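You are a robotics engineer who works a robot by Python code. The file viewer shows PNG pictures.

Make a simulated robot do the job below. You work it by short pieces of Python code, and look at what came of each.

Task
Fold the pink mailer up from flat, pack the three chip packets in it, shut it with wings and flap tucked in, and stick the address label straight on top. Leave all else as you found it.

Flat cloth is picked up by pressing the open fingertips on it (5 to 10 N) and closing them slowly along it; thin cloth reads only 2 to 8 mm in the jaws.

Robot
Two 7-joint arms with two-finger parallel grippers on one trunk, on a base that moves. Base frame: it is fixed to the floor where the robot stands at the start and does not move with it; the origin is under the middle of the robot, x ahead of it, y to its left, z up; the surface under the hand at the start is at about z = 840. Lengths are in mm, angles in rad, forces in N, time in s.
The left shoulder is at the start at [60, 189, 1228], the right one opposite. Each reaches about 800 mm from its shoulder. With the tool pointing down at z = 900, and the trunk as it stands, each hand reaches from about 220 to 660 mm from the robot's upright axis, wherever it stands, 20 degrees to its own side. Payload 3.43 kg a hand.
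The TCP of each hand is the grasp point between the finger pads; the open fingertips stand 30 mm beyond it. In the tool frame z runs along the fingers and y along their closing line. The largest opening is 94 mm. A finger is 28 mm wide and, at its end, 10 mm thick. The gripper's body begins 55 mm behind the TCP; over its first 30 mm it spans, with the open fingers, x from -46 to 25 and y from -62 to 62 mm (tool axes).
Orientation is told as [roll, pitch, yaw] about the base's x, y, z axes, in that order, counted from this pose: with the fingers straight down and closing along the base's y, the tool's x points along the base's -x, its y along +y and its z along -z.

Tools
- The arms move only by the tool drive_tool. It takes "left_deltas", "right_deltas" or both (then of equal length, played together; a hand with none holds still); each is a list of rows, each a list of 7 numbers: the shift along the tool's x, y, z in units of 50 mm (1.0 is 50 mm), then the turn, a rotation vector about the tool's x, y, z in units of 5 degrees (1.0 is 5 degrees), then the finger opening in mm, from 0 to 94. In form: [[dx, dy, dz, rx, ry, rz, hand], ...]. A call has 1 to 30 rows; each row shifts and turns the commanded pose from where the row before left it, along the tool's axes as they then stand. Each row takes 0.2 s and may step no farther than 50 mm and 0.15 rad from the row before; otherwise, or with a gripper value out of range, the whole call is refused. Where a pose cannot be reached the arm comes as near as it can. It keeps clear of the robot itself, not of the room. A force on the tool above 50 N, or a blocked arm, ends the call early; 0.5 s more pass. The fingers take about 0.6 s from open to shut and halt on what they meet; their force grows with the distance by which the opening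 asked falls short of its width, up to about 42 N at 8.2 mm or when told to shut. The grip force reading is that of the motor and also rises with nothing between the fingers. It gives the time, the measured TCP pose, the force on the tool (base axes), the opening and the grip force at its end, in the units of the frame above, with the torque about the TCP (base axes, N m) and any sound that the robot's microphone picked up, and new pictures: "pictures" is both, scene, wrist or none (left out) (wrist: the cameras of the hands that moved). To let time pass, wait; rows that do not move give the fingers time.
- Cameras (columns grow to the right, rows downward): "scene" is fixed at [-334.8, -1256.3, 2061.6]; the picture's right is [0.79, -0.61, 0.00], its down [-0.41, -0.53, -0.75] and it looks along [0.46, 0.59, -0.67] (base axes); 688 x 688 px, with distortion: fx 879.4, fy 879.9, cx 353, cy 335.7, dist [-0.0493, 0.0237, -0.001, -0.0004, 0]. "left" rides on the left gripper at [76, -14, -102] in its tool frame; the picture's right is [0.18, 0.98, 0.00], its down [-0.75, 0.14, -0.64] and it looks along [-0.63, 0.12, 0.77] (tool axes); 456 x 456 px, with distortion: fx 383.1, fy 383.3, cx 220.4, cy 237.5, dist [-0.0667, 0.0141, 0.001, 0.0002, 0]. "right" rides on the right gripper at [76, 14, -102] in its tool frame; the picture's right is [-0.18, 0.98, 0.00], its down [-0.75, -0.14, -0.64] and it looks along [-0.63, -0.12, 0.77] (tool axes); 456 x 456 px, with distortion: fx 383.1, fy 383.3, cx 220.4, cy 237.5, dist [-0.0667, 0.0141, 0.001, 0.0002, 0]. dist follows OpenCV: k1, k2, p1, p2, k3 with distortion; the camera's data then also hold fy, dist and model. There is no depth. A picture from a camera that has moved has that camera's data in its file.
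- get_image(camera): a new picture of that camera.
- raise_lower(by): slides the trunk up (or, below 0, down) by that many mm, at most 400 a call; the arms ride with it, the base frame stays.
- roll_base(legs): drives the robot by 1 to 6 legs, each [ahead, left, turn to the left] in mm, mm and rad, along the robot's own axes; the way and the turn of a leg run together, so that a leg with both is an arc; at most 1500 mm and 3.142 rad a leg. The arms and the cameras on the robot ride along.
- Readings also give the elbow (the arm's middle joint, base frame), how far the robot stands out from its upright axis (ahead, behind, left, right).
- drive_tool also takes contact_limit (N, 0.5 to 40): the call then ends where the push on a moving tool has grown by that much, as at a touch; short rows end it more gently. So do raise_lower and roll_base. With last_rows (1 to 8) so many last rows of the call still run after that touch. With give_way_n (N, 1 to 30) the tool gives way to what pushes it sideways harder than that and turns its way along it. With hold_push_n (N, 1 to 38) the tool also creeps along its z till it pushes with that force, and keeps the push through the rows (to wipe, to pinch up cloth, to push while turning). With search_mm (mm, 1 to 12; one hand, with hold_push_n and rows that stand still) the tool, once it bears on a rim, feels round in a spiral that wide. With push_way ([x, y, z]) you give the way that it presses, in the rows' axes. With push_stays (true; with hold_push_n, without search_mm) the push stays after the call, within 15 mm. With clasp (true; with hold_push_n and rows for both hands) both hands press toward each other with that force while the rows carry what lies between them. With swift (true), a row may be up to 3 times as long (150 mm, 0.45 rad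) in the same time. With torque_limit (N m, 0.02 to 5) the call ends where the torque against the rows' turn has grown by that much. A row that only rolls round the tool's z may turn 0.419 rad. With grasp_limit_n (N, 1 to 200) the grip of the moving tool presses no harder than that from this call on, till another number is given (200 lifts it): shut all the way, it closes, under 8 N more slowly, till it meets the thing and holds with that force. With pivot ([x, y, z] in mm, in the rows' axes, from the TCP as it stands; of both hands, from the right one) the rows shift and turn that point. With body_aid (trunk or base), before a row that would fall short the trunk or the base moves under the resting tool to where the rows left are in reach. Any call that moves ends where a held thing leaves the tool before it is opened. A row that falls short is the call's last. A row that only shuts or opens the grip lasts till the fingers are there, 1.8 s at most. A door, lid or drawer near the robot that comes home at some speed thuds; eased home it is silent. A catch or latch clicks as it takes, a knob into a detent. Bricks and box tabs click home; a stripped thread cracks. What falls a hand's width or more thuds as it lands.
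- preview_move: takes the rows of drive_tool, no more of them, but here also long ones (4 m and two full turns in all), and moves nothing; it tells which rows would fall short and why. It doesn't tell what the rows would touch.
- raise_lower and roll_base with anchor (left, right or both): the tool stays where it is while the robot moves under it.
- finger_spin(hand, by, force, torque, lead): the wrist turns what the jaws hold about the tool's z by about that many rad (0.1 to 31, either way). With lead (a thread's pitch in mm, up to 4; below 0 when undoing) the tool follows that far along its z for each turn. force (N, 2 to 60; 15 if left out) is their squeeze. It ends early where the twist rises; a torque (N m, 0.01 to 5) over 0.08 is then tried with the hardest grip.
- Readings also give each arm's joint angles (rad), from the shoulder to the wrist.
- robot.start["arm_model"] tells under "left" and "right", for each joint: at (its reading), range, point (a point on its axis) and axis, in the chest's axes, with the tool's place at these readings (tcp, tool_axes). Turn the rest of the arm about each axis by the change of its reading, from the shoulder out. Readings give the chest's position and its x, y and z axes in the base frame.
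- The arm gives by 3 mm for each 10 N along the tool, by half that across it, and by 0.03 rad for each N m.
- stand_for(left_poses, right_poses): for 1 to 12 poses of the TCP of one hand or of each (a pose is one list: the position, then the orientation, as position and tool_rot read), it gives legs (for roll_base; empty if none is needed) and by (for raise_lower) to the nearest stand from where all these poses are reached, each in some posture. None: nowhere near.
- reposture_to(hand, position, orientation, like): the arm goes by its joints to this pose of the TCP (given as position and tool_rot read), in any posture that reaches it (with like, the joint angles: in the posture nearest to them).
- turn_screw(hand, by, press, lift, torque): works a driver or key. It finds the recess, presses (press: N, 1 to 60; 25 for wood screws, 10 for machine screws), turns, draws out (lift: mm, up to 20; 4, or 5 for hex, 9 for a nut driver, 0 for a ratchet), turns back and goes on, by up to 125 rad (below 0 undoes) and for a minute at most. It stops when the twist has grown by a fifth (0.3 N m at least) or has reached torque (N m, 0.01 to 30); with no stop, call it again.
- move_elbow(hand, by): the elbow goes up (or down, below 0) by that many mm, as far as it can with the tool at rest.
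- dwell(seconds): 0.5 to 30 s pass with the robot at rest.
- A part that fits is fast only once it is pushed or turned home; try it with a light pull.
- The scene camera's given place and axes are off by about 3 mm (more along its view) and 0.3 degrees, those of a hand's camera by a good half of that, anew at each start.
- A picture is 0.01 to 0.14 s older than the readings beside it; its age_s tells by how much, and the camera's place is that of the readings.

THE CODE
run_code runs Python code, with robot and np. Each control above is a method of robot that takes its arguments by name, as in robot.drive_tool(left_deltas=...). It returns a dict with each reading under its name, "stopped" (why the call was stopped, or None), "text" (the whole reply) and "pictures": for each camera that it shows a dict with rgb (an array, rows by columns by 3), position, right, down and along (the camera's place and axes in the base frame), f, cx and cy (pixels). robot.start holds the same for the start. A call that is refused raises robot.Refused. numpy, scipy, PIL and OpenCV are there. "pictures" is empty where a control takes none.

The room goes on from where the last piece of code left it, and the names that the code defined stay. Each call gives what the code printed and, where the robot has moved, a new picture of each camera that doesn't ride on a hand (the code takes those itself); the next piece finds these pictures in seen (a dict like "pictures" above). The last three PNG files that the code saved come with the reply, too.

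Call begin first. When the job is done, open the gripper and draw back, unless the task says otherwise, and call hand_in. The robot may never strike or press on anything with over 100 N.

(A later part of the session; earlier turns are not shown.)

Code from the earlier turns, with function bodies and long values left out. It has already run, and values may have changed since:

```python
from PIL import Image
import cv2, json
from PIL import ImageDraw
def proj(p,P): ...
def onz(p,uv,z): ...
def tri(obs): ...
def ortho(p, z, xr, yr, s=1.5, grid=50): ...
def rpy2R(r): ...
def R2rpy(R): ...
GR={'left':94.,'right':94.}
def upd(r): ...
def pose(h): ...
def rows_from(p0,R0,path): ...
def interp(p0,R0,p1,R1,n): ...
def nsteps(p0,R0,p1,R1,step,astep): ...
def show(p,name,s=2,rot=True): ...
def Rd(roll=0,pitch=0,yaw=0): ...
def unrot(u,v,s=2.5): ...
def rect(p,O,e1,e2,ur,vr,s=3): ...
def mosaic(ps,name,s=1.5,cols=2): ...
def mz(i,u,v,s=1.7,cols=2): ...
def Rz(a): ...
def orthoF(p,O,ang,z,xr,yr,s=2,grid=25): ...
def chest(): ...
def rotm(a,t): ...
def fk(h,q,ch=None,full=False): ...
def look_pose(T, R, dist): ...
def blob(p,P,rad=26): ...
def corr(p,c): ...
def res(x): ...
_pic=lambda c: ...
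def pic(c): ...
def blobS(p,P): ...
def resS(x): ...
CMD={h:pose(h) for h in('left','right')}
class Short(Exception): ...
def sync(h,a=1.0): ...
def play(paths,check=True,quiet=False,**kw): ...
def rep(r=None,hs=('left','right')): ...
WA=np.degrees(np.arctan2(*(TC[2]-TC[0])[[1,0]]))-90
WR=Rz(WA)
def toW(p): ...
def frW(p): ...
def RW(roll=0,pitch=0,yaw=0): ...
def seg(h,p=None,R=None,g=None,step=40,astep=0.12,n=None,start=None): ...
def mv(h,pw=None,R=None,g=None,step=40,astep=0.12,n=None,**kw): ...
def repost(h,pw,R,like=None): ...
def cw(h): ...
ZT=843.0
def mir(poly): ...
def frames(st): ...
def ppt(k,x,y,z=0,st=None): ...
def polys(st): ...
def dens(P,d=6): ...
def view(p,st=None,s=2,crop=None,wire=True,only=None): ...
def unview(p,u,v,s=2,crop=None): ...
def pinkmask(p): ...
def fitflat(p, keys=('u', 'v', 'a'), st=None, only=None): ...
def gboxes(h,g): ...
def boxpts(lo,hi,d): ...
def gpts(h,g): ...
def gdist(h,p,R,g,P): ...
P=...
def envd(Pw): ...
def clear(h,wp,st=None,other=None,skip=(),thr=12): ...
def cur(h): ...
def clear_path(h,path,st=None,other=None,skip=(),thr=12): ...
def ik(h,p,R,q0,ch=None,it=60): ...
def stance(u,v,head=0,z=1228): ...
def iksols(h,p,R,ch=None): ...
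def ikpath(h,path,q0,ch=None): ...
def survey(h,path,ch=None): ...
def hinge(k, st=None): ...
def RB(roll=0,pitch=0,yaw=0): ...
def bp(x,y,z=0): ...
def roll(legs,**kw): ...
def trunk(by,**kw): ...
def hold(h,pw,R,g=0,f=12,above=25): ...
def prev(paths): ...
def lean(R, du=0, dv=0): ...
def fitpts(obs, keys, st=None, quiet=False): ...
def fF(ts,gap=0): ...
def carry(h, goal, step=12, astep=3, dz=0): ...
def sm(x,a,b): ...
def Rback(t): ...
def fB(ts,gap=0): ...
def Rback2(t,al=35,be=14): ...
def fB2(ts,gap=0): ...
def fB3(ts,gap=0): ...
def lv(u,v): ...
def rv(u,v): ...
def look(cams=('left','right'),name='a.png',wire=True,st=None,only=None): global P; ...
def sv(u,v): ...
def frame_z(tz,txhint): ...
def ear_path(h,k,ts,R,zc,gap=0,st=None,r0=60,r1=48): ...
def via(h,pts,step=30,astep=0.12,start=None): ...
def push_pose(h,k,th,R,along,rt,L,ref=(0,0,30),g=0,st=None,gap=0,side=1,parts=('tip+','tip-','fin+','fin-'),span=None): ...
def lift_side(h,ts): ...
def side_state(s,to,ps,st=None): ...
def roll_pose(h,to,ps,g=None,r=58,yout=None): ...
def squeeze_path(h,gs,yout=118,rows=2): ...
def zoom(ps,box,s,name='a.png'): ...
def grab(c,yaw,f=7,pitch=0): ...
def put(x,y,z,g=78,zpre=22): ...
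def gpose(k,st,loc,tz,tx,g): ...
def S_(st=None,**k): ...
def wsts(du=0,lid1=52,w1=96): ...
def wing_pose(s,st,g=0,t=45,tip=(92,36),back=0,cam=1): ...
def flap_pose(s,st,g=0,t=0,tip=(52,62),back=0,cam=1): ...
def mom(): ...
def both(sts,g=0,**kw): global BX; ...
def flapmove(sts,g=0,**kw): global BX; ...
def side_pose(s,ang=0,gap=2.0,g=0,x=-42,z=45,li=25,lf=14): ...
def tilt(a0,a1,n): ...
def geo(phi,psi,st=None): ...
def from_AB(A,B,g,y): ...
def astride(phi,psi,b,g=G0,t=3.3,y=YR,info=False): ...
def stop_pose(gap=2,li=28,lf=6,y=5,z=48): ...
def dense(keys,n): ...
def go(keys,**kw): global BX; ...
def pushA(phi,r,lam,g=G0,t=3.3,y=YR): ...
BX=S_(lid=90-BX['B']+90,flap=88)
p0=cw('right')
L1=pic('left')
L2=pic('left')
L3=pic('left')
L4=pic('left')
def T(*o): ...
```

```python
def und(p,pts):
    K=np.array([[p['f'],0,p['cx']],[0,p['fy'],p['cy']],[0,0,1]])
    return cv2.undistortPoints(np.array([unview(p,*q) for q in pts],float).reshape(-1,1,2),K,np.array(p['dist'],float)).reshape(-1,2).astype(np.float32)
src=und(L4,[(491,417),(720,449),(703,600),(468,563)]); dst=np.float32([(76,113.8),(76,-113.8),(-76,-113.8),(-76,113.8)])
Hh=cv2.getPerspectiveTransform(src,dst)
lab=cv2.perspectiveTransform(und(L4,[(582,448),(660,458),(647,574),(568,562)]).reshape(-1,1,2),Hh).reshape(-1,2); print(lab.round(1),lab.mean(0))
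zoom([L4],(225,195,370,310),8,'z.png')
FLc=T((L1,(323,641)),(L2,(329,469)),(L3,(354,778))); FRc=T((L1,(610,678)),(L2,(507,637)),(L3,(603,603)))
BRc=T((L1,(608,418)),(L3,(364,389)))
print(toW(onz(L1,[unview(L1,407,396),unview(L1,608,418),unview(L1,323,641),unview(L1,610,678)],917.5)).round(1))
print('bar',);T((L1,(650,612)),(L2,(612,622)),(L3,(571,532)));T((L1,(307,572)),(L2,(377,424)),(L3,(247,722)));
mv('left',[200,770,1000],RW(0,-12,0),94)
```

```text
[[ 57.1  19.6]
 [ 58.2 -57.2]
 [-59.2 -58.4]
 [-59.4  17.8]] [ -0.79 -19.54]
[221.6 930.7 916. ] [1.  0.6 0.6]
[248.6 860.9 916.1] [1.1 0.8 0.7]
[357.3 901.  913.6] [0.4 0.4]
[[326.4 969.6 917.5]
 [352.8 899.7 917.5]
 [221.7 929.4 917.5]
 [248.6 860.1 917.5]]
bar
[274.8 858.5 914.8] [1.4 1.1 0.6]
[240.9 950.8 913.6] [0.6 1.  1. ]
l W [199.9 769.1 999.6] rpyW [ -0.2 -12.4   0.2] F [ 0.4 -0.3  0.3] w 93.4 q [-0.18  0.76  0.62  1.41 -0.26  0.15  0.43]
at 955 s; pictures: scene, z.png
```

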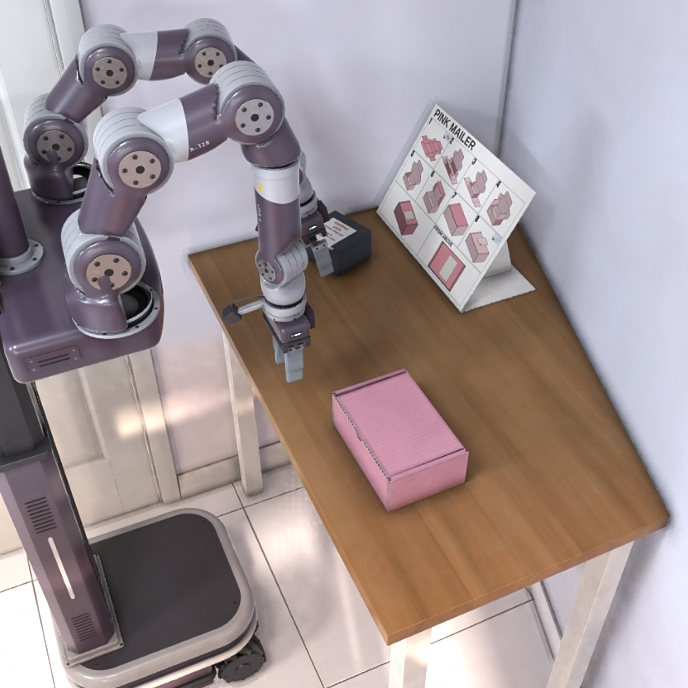

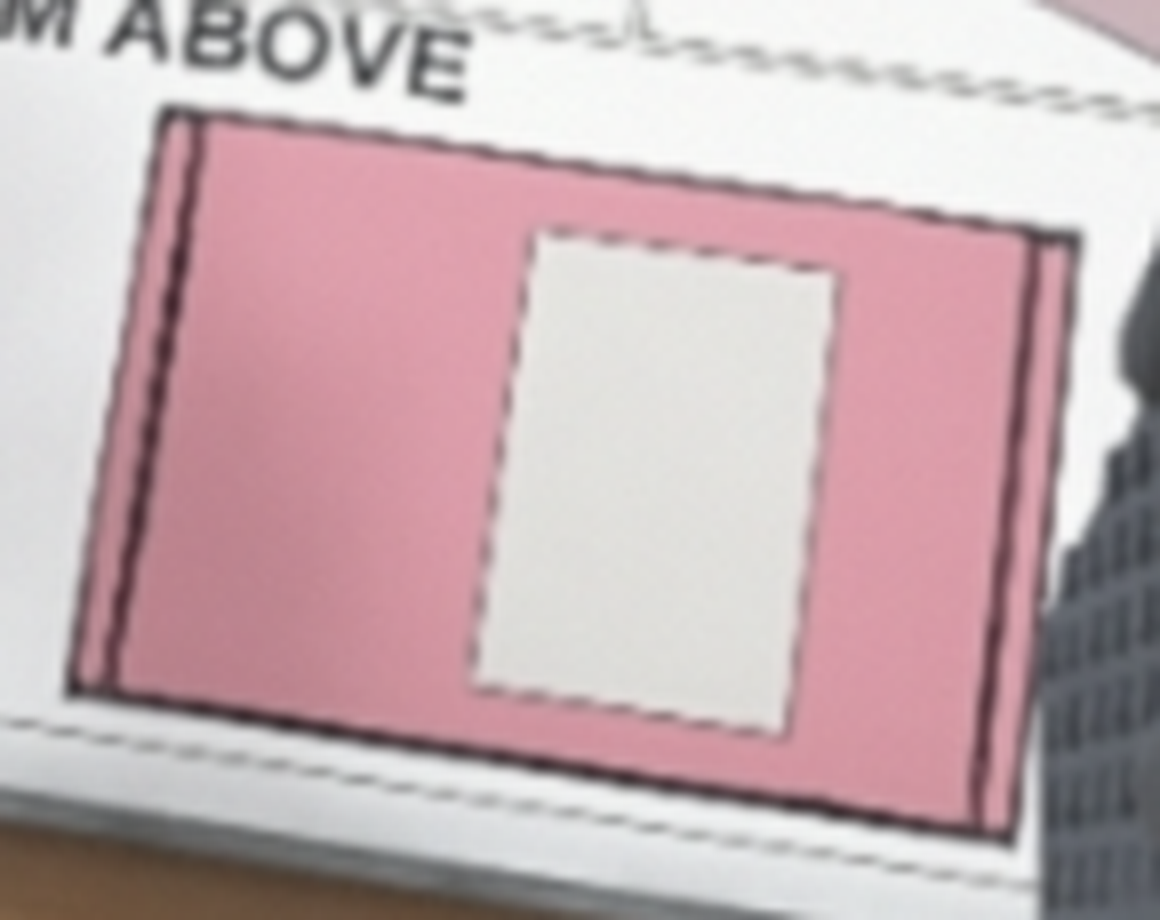

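```python
LF=np.array([235.1,895.8,915.3]); LA=20.7
def Rlab(yaw,pitch=0):
    y=np.radians(yaw); p=np.radians(pitch)
    tz=np.array([np.cos(y)*np.cos(p),np.sin(y)*np.cos(p),-np.sin(p)]); tx=np.array([np.sin(y),-np.cos(y),0])
    return WR@np.c_[tx,np.cross(tz,tx),tz]
dirL=np.array([np.cos(np.radians(LA)),np.sin(np.radians(LA)),0])
gp=LF+(17-30)*dirL
for stn in ((-298,657),(-340,657),(-340,600)):
    print(stn); survey('left',[(frW(gp-d*dirL),Rlab(LA),0) for d in (80,40,0)],stance(*stn,0,1311))
mv('left',[150,800,1060],RW(0,-12,0),40,quiet=True)
roll([[-300,-30,0]])
repost('left',[-110,830,1020],Rlab(LA),[0.0,0.7,1.0,1.4,0.0,-1.5,1.5])
```

```text
(-298, 657)
  start [-0.28  1.42  1.09  0.83  0.65 -1.73  1.69] end [-0.1   1.47  0.96  0.71  0.46 -1.57  1.57] err 0.0 min|q6| 1.57 margin 0.28 (j6)
(-340, 657)
  start [-0.23  1.45  0.97  0.82  0.6  -1.65  1.63] end [-0.09  1.55  0.79  0.69  0.45 -1.47  1.52] err 0.0 min|q6| 1.47 margin 0.35 (j6)
(-340, 600)
  start [ 0.    1.44  1.    0.81  0.36 -1.67  1.61] end [ 0.09  1.55  0.8   0.68  0.27 -1.46  1.54] err 0.0 min|q6| 1.46 margin 0.33 (j6)
robot W [-588.9   630.15] head -0.2 None
l W [-108.9  828.  1019.9] rpyW [-89.9  -0.1 110.7] F [-0.1  0.4 -0.4] w 40.7 q [-0.25  0.83  1.38  1.01  0.61 -1.64  1.62]
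at 962 s; pictures: scene
```

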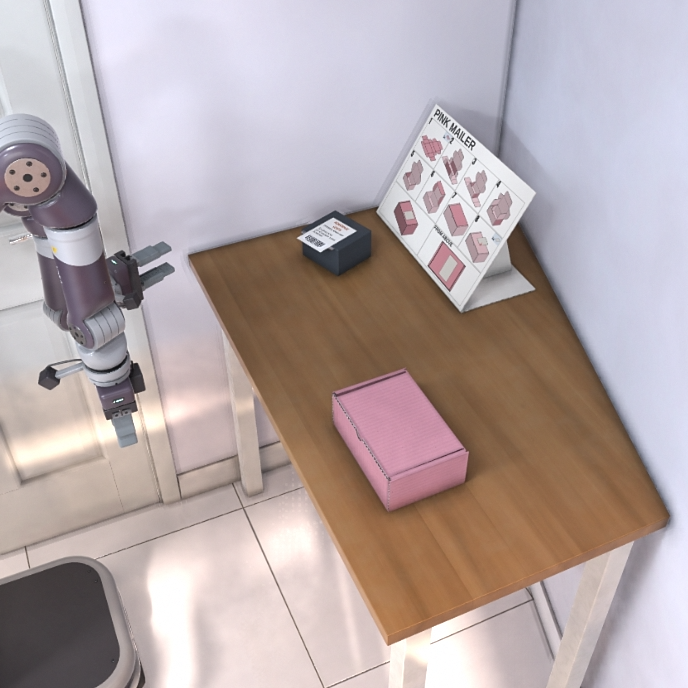

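```python
roll([[250,0,0]])
mv('left',gp-52*dirL+[0,0,35],Rlab(LA),30,step=25)
mv('left',gp-52*dirL,Rlab(LA),30,step=5,contact_limit=4)
def labview(p,corners,name,s=2,crop=None):
    im=view(p,None,s,crop,False); d=ImageDraw.Draw(im,'RGBA'); N=p['rgb'].shape[0]; crop=crop or (0,0,N,N)
    uv=proj(p,frW(np.array(corners)))
    if N==456: uv=N-1-uv
    uv=(uv+0.5-crop[:2])*s
    for q in uv: d.ellipse([q[0]-4,q[1]-4,q[0]+4,q[1]+4],outline=(0,255,0,255))
    im.save(name)
nL=np.array([-dirL[1],dirL[0],0]); LC=[LF+37.5*nL,LF-37.5*nL,LF-37.5*nL+115*dirL,LF+37.5*nL+115*dirL]
L5=pic('left'); labview(L5,LC,'z1.png')
```

```text
robot W [-343.99  626.16] head 0.0 None
l W [175.6 873.6 949.3] rpyW [-89.8  -0.2 110.6] F [-0.3  0.8 -0.1] w 30.5 q [-0.05  1.23  1.18  0.72  0.41 -1.56  1.57]
l W [174.9 873.1 912.7] rpyW [-89.9  -0.2 110.6] F [-0.9 -0.6 -0.3] w 30.5 q [-0.05  1.42  1.09  0.61  0.42 -1.55  1.56]
at 968 s; pictures: scene, z1.png
```

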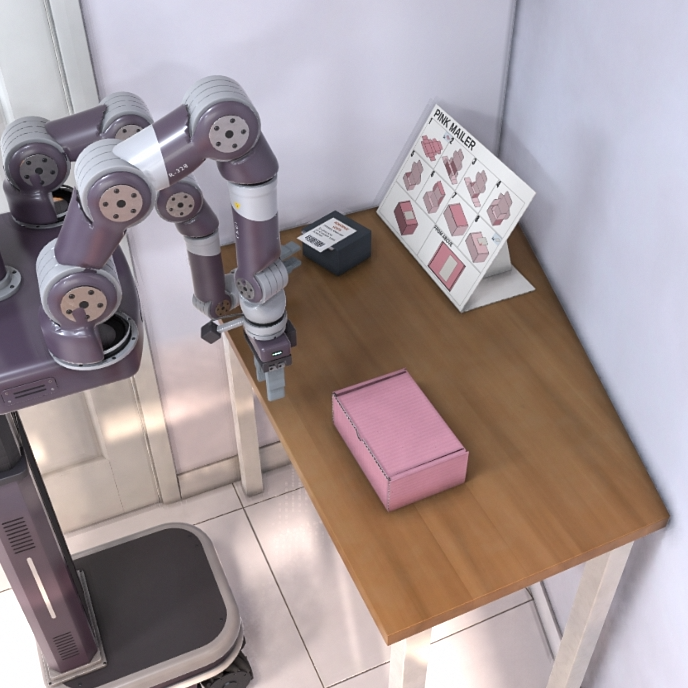

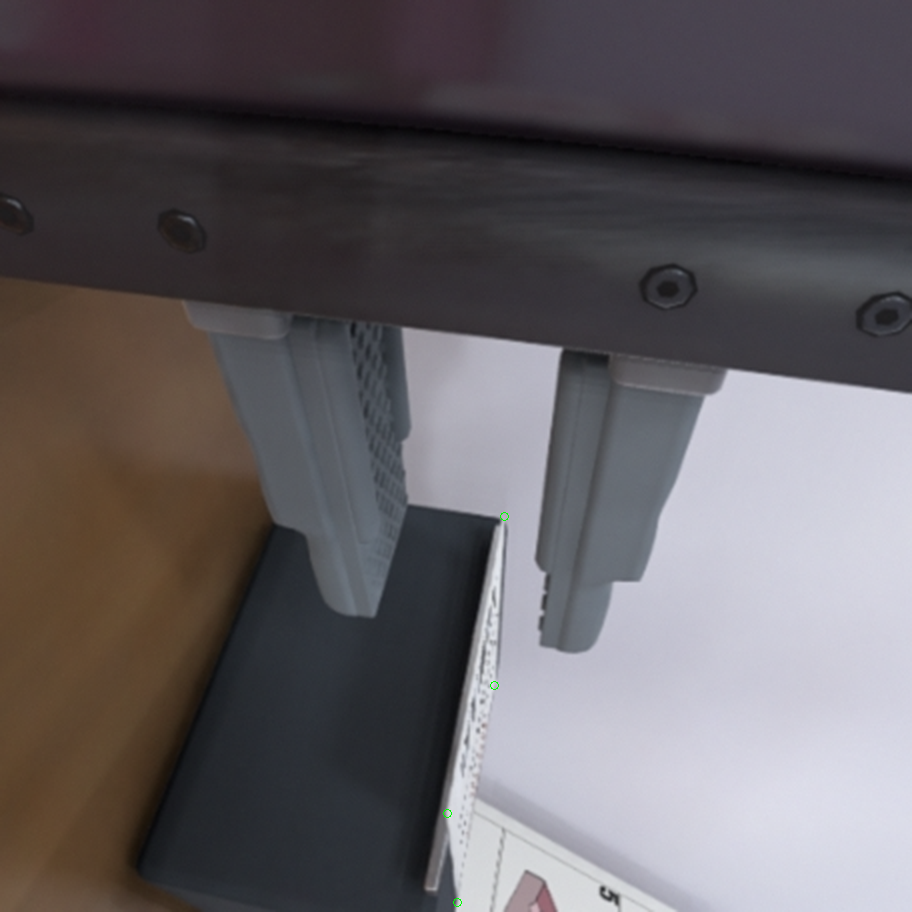

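```python
def goto(h,pw,R=None,g=None,tol=0.7,it=3,**kw):
    pw=np.array(pw,float); r=mv(h,pw,R,g,quiet=True,**kw)
    for i in range(it):
        if r['stopped']: break
        e=pw-toW(pose(h)[0])
        if np.abs(e).max()<tol: break
        c=CMD[h]; r=play({h:[(c[0]+WR@e,c[1] if R is None else R,GR[h])]*2},quiet=True)
    rep(r,(h,)); return r
gp[2]=915.0
goto('left',gp,Rlab(LA),22,step=5,contact_limit=2.5); print(gp)
L6=pic('left'); labview(L6,LC,'z1.png')
```

```text
l W [221.9 889.3 915.5] rpyW [-89.8  -0.2 110.7] F [ 1.2 -0.4 -0.6] w 22.2 q [ 0.01  1.48  0.95  0.55  0.36 -1.42  1.51]
[222.94 891.2  915.  ]
at 972 s; pictures: scene, z1.png
```

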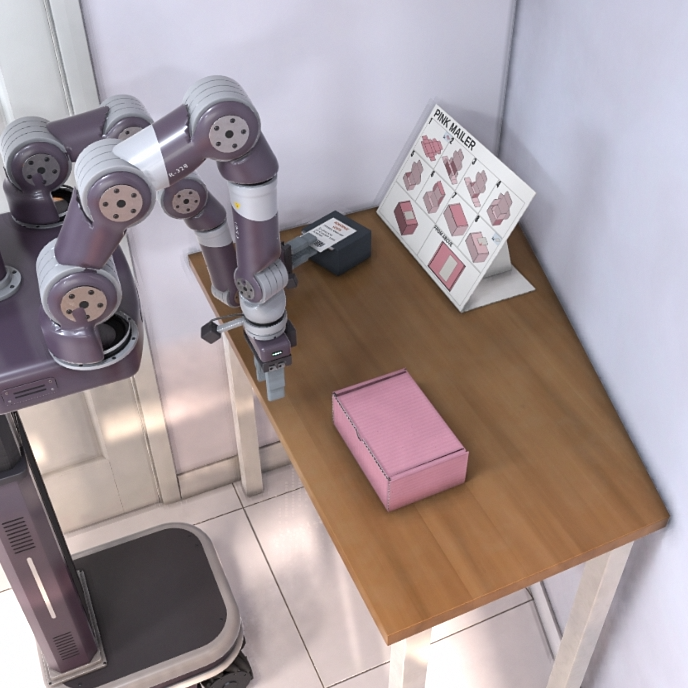

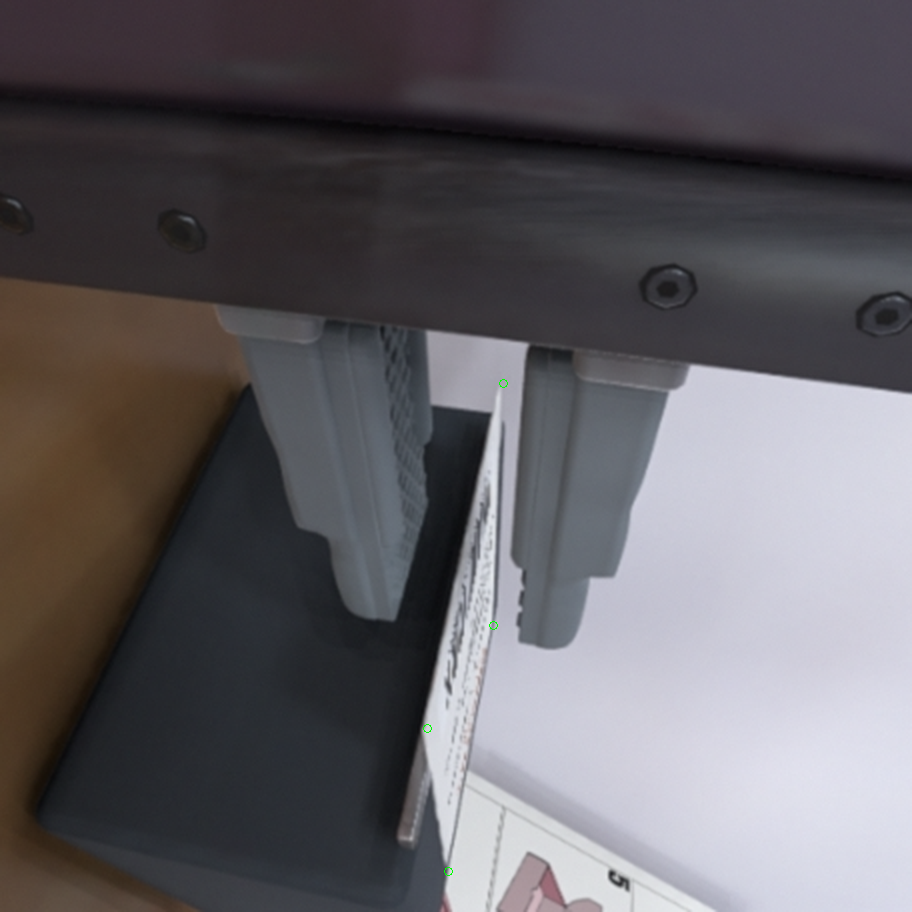

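```python
mv('left',cw('left')+[0,0,-0.9],n=2,quiet=True)
mv('left',g=0,n=7); mom()
LP0=pose('left')
L7=pic('left'); labview(L7,LC,'z1.png')
r=mv('left',cw('left')-14*dirL+[0,0,2],step=1.5,contact_limit=6); mom()
L8=pic('left'); labview(L8,LC,'z2.png')
zoom([pic('scene')],(270,195,390,285),8,'z3.png')
```

```text
l W [221.5 889.7 914.3] rpyW [-89.8  -0.1 110.7] F [0.5 0.1 1.5] w 0.2 q [ 0.01  1.49  0.95  0.54  0.36 -1.42  1.51]
  M [array([-0.01, -0.02,  0.01]), array([ 0.  , -0.1 , -0.01])] grip 0.1 36.4
l W [216.2 886.3 916.2] rpyW [-89.7  -0.2 110.7] F [-0.3 -0.7  0.1] w 0.2 q [ 0.    1.48  0.97  0.55  0.36 -1.43  1.52]
  > stopped in row 7 (left hand): the force on the tool changed by as much as was asked; the commanded pose now lies on the row's line, as far along as the tool got
  M [array([0., 0., 0.]), array([-0.02, -0.01,  0.02])] grip 0.0 36.2
at 976 s; pictures: scene, z1.png, z2.png, z3.png
```

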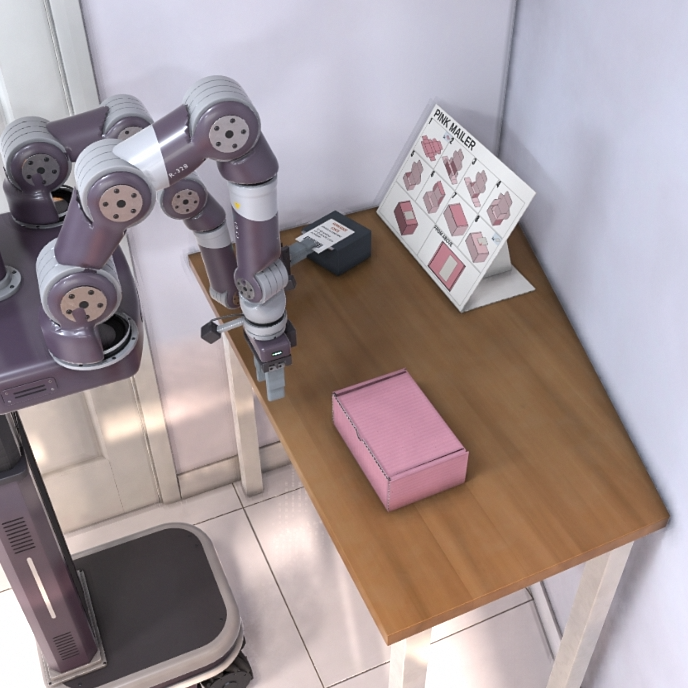

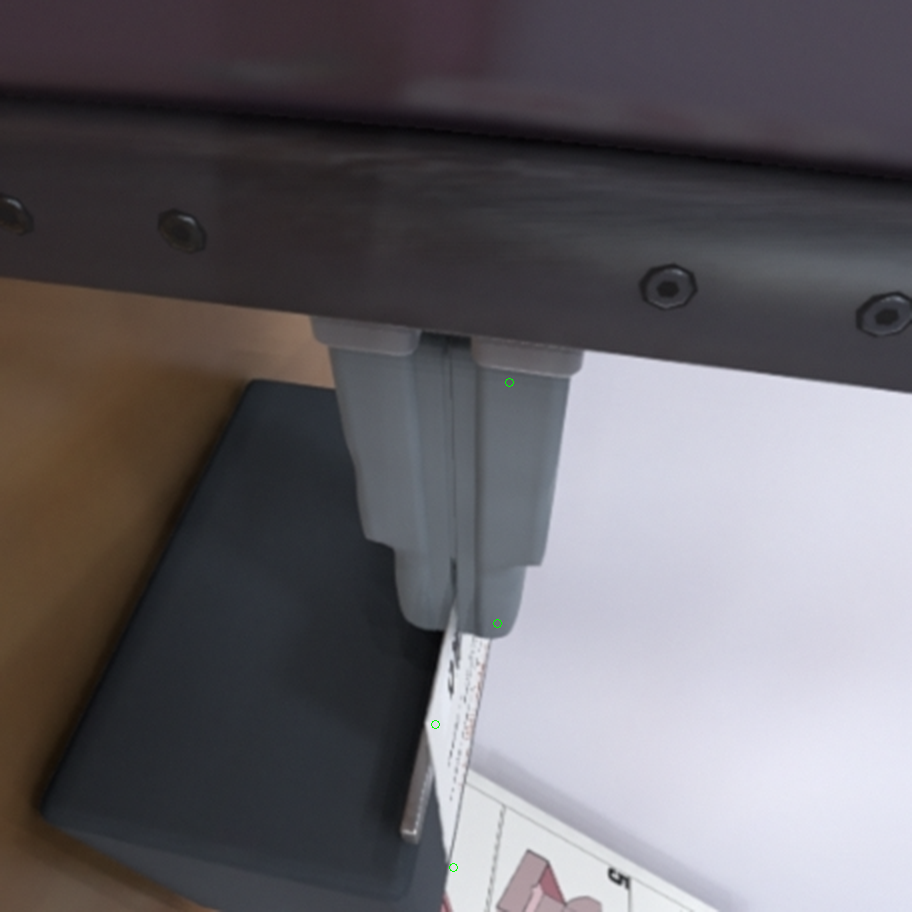

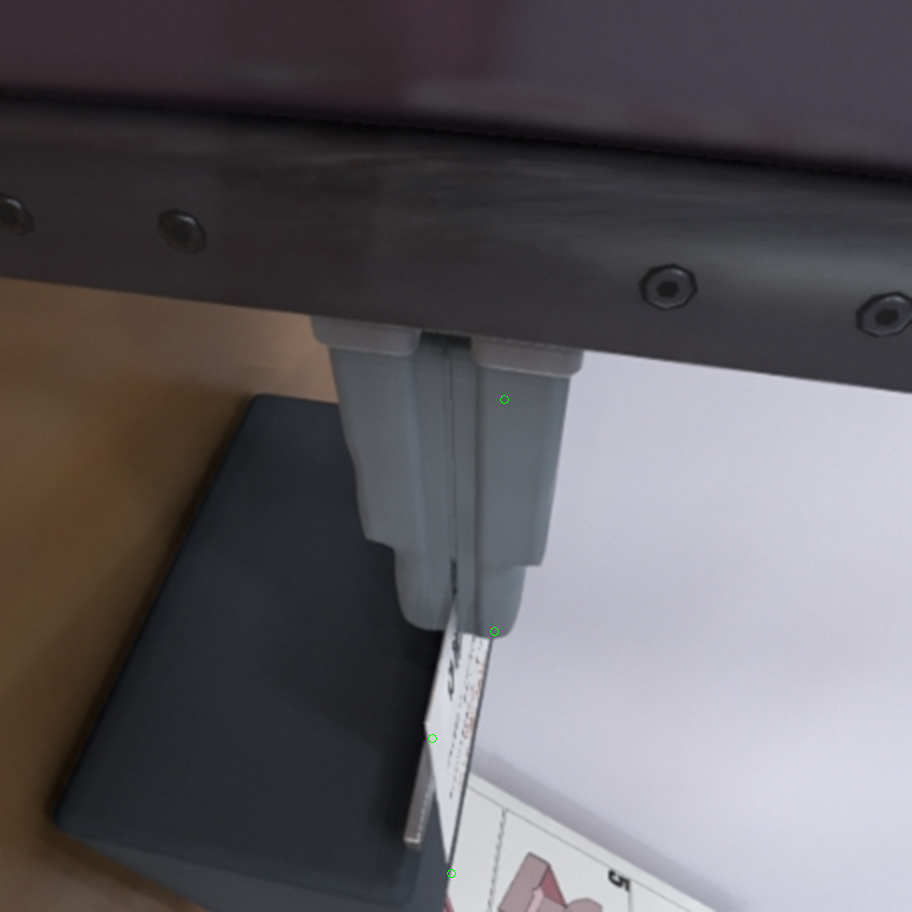

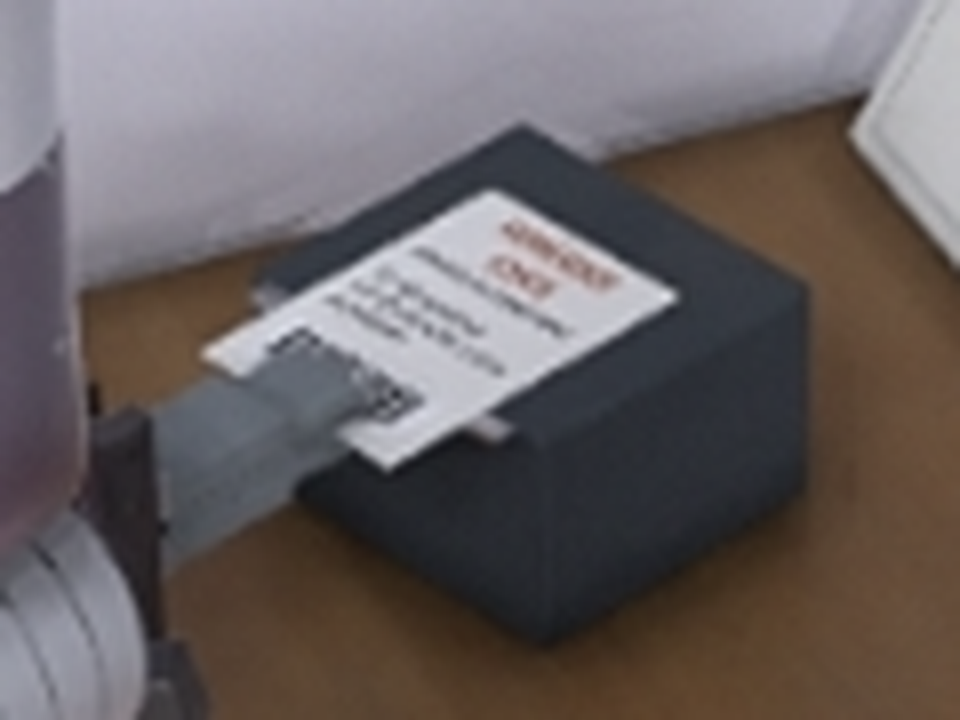

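```python
r=mv('left',cw('left')-25*dirL+[0,0,25],step=4,contact_limit=5)
r=mv('left',cw('left')-40*dirL+[0,0,40],step=10)
L9=pic('left'); labview(L9,LC,'z2.png')
zoom([pic('scene')],(250,180,390,285),8,'z3.png')
```

```text
l W [194.4 878.1 940.8] rpyW [-89.7  -0.2 110.7] F [-0.1 -0.2  0.7] w 0.2 q [-0.03  1.3   1.11  0.67  0.39 -1.51  1.55]
l W [156.  865.  980.5] rpyW [-89.6  -0.2 110.6] F [0.3 0.9 0. ] w 0.2 q [-0.09  1.04  1.3   0.86  0.45 -1.62  1.59]
at 980 s; pictures: scene, z2.png, z3.png
```

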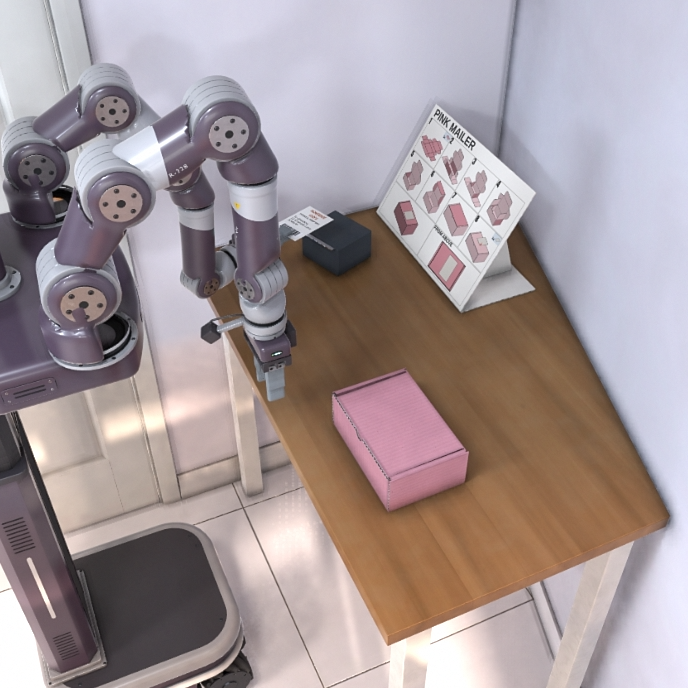

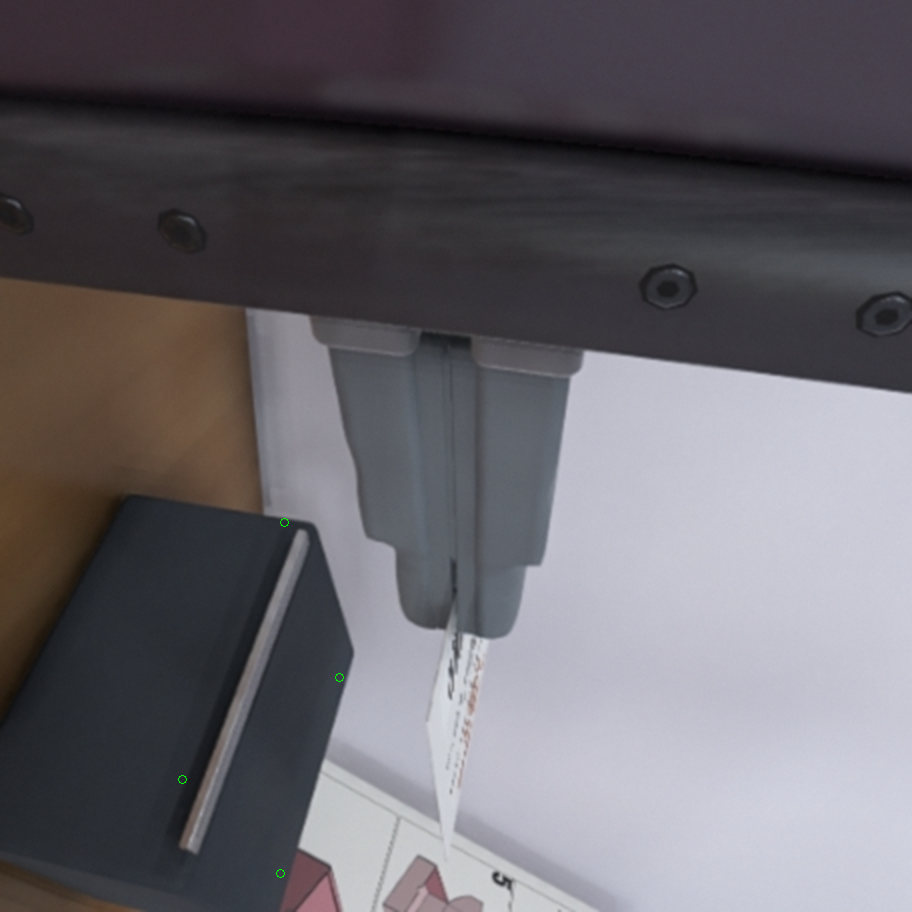

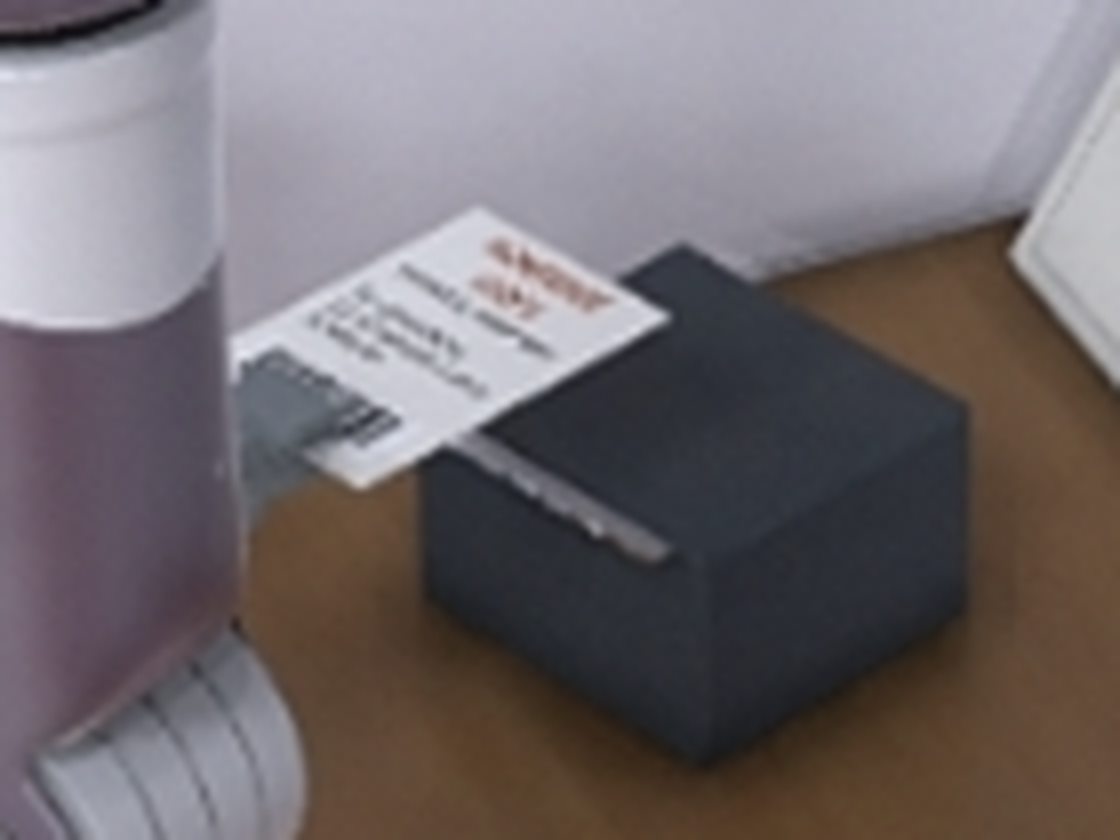

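```python
print(BX)
Rl=Rlab(BX['a'],8.5); tzl=(WR.T@Rl)[:,2]
tcpL=bp(56.5,-19.5,81.3)-tzl*(98+30); print(tcpL)
Rr=lean(RB(0,0,90),10,5); tcpR=bp(60,-19.5,84)-30*(WR.T@Rr)[:,2]
for stn in ((-365,290,0,1311),(-380,260,0,1311),(-350,300,0,1280)):
    print(stn); survey('left',[(frW(tcpL+[0,0,40]),Rl,0),(frW(tcpL),Rl,0),(frW(tcpL-[40,0,0]),Rl,0)],stance(*stn)); survey('right',[(frW(tcpR+[0,0,60]),Rr,0),(frW(tcpR),Rr,0)],stance(*stn))
print(clear('left',(frW(tcpL),Rl,0),other=(frW(tcpR),Rr,0),thr=20))
```

```text
{'u': 175.7815694458313, 'v': 334.7545927669473, 'a': 0.9032857043989531, 'F': 91.46190891740171, 'B': 92.78080318796151, 'lid': 87.21919681203849, 'flap': 88, 'eBL': 91, 'eFL': 91, 'wL': 89.5, 'oL': 89.5, 'sL': 90.0, 'iL': 90.0, 'eBR': 92, 'eFR': 93, 'wR': 89.5, 'oR': 89.5, 'sR': 90.0, 'iR': 90.0}
[106.   314.15 943.22]
(-365, 290, 0, 1311)
  start [-0.68  1.09  0.93  1.26  0.69 -1.52  1.65] end [-0.78  1.18  1.07  1.06  0.79 -1.54  1.69] err 0.0 min|q6| 1.49 margin 0.47 (j6)
  start [-0.37  1.22  0.12  0.95  0.03  0.66 -1.24] end [-0.37  1.39  0.1   0.83  0.03  0.62 -1.24] err 0.0 min|q6| 0.62 margin 0.30 (j6)
(-380, 260, 0, 1311)
  start [-0.55  1.08  0.95  1.26  0.56 -1.54  1.65] end [-0.64  1.17  1.1   1.06  0.65 -1.57  1.68] err 0.0 min|q6| 1.51 margin 0.44 (j6)
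  start [-0.41  1.37  0.03  0.75  0.02  0.8  -1.19] end [-0.41  1.59 -0.04  0.6   0.02  0.79 -1.19] err 0.0 min|q6| 0.79 margin 0.16 (j6)
(-350, 300, 0, 1280)
  start [-0.74  0.8   1.27  1.1   0.76 -1.44  1.59] end [-0.86  1.01  1.17  1.12  0.86 -1.52  1.69] err 0.0 min|q6| 1.44 margin 0.39 (j3)
  start [-0.36  1.07  0.16  1.1   0.04  0.62 -1.25] end [-0.36  1.21  0.17  1.01  0.04  0.55 -1.26] err 0.0 min|q6| 0.55 margin 0.34 (j6)
{'F': (6.4, 'fin+'), 'lid': (6.0, 'tip+'), 'flap': (6.5, 'fin+')}
at 980 s; pictures: none, as the robot has not moved
```

```python
mv('left',[110,830,1010],Rlab(0.9,0),step=15,astep=0.06)
roll([[-21,-331,0]])
mv('right',[90,290,1040],RW(0,-4,0),94,step=30)
R1=pic('right'); S1=pic('scene')
O=frW([BX['u'],BX['v'],0])
orthoF(R1,O,WA+BX['a'],ZT+81,(-100,100),(-135,135),4).save('z1.png')
view(R1,None,2,None,False).save('z2.png')
```

```text
l W [ 110.4  828.6 1008.2] rpyW [-90.4   0.1  91.2] F [-0.4 -0.2  0.5] w 0.2 q [ 0.06  0.85  1.47  1.03 -0.04 -1.8   1.56]
robot W [-364.54  293.55] head -0.1 None
r W [  91.2  291.8 1042.3] rpyW [-0.1 -3.7 -0.1] F [ 0.3  0.7 -0.3] w 93.8 q [-0.46  0.82  0.18  1.66 -0.08  0.42  0.53]
at 988 s; pictures: scene, z1.png, z2.png
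```

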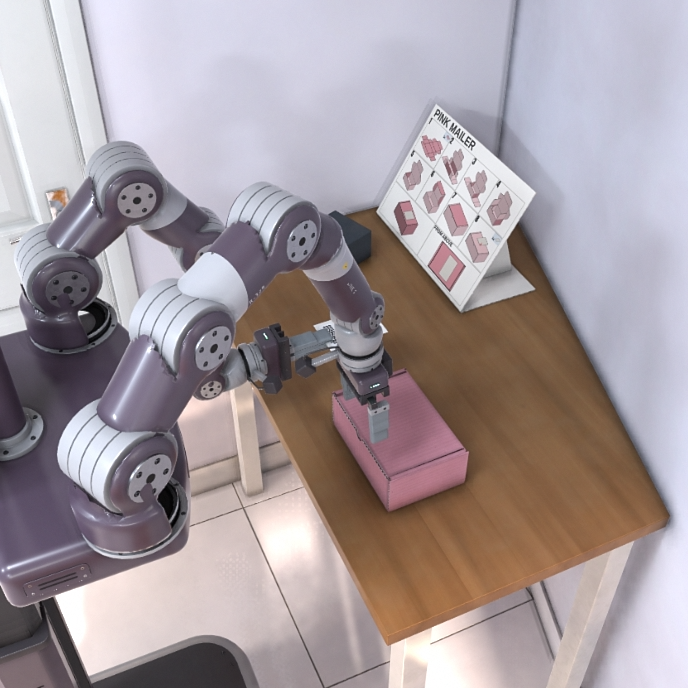

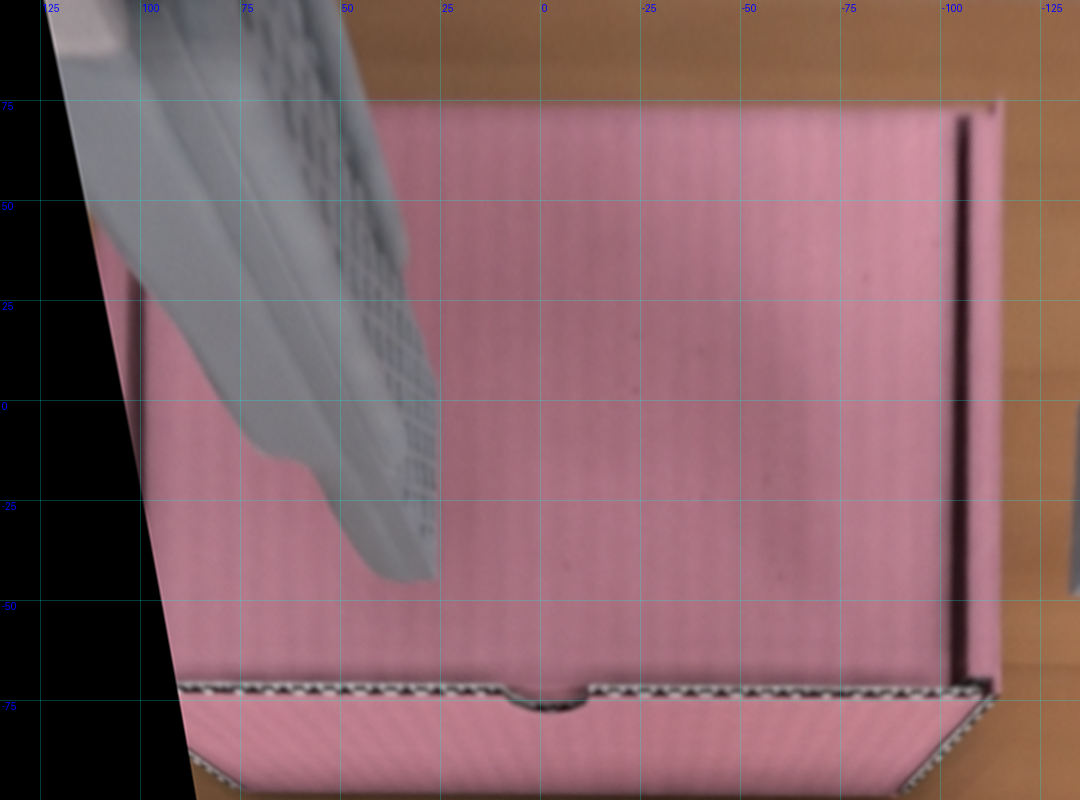

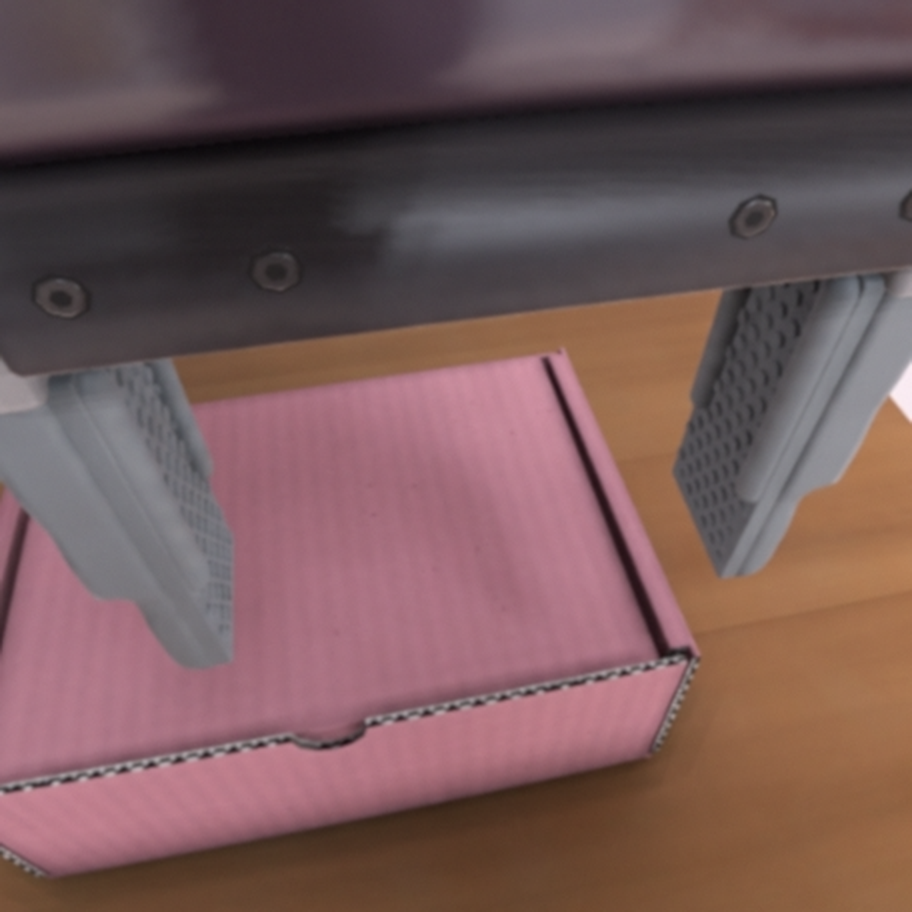

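```python
BX.update(u=BX['u']+0.5,v=BX['v']-1.7,a=0.5)
mv('right',[150,200,1075],RW(0,-4,0),94,step=30,quiet=True)
Rl0=Rlab(BX['a'],0)
t0=bp(57,-19.5,81+32)-(WR.T@Rl0)[:,2]*(99+30)
pl=via('left',[([100,420,985],Rl0,0),(t0+[0,0,15],Rl0,0)],step=15)
print(clear_path('left',pl,other=cur('right'),thr=30))
play({'left':pl},quiet=True)
goto('left',t0,Rl0,0,step=6)
pr=via('right',[([125,300,1075],RW(0,-4,0),94)],step=25); print(clear_path('right',pr,other=cur('left'),thr=30))
play({'right':pr})
R2=pic('right'); O=frW([BX['u'],BX['v'],0]); zl=pose('left')[0][2]
ims=[orthoF(R2,O,WA+BX['a'],z,(-85,85),(-125,60),5) for z in (zl,ZT+81)]
M=Image.new('RGB',(1850,850)); [M.paste(im,(925*i,0)) for i,im in enumerate(ims)]; M.save('z1.png')
view(R2,None,2,None,False).save('z2.png')
```

```text
{}
l W [105.  313.1 956.6] rpyW [-89.8   0.2  90.4] F [-0.   0.6  0.2] w 0.2 q [-0.7   1.18  1.21  0.75  0.7  -1.57  1.57]
{}
r W [ 125.6  300.1 1075.8] rpyW [-0.3 -4.1 -0.1] F [0.8 0.7 0. ] w 93.8 q [-0.45  0.83  0.13  1.53 -0.07  0.58  0.5 ]
at 998 s; pictures: scene, z1.png, z2.png
```

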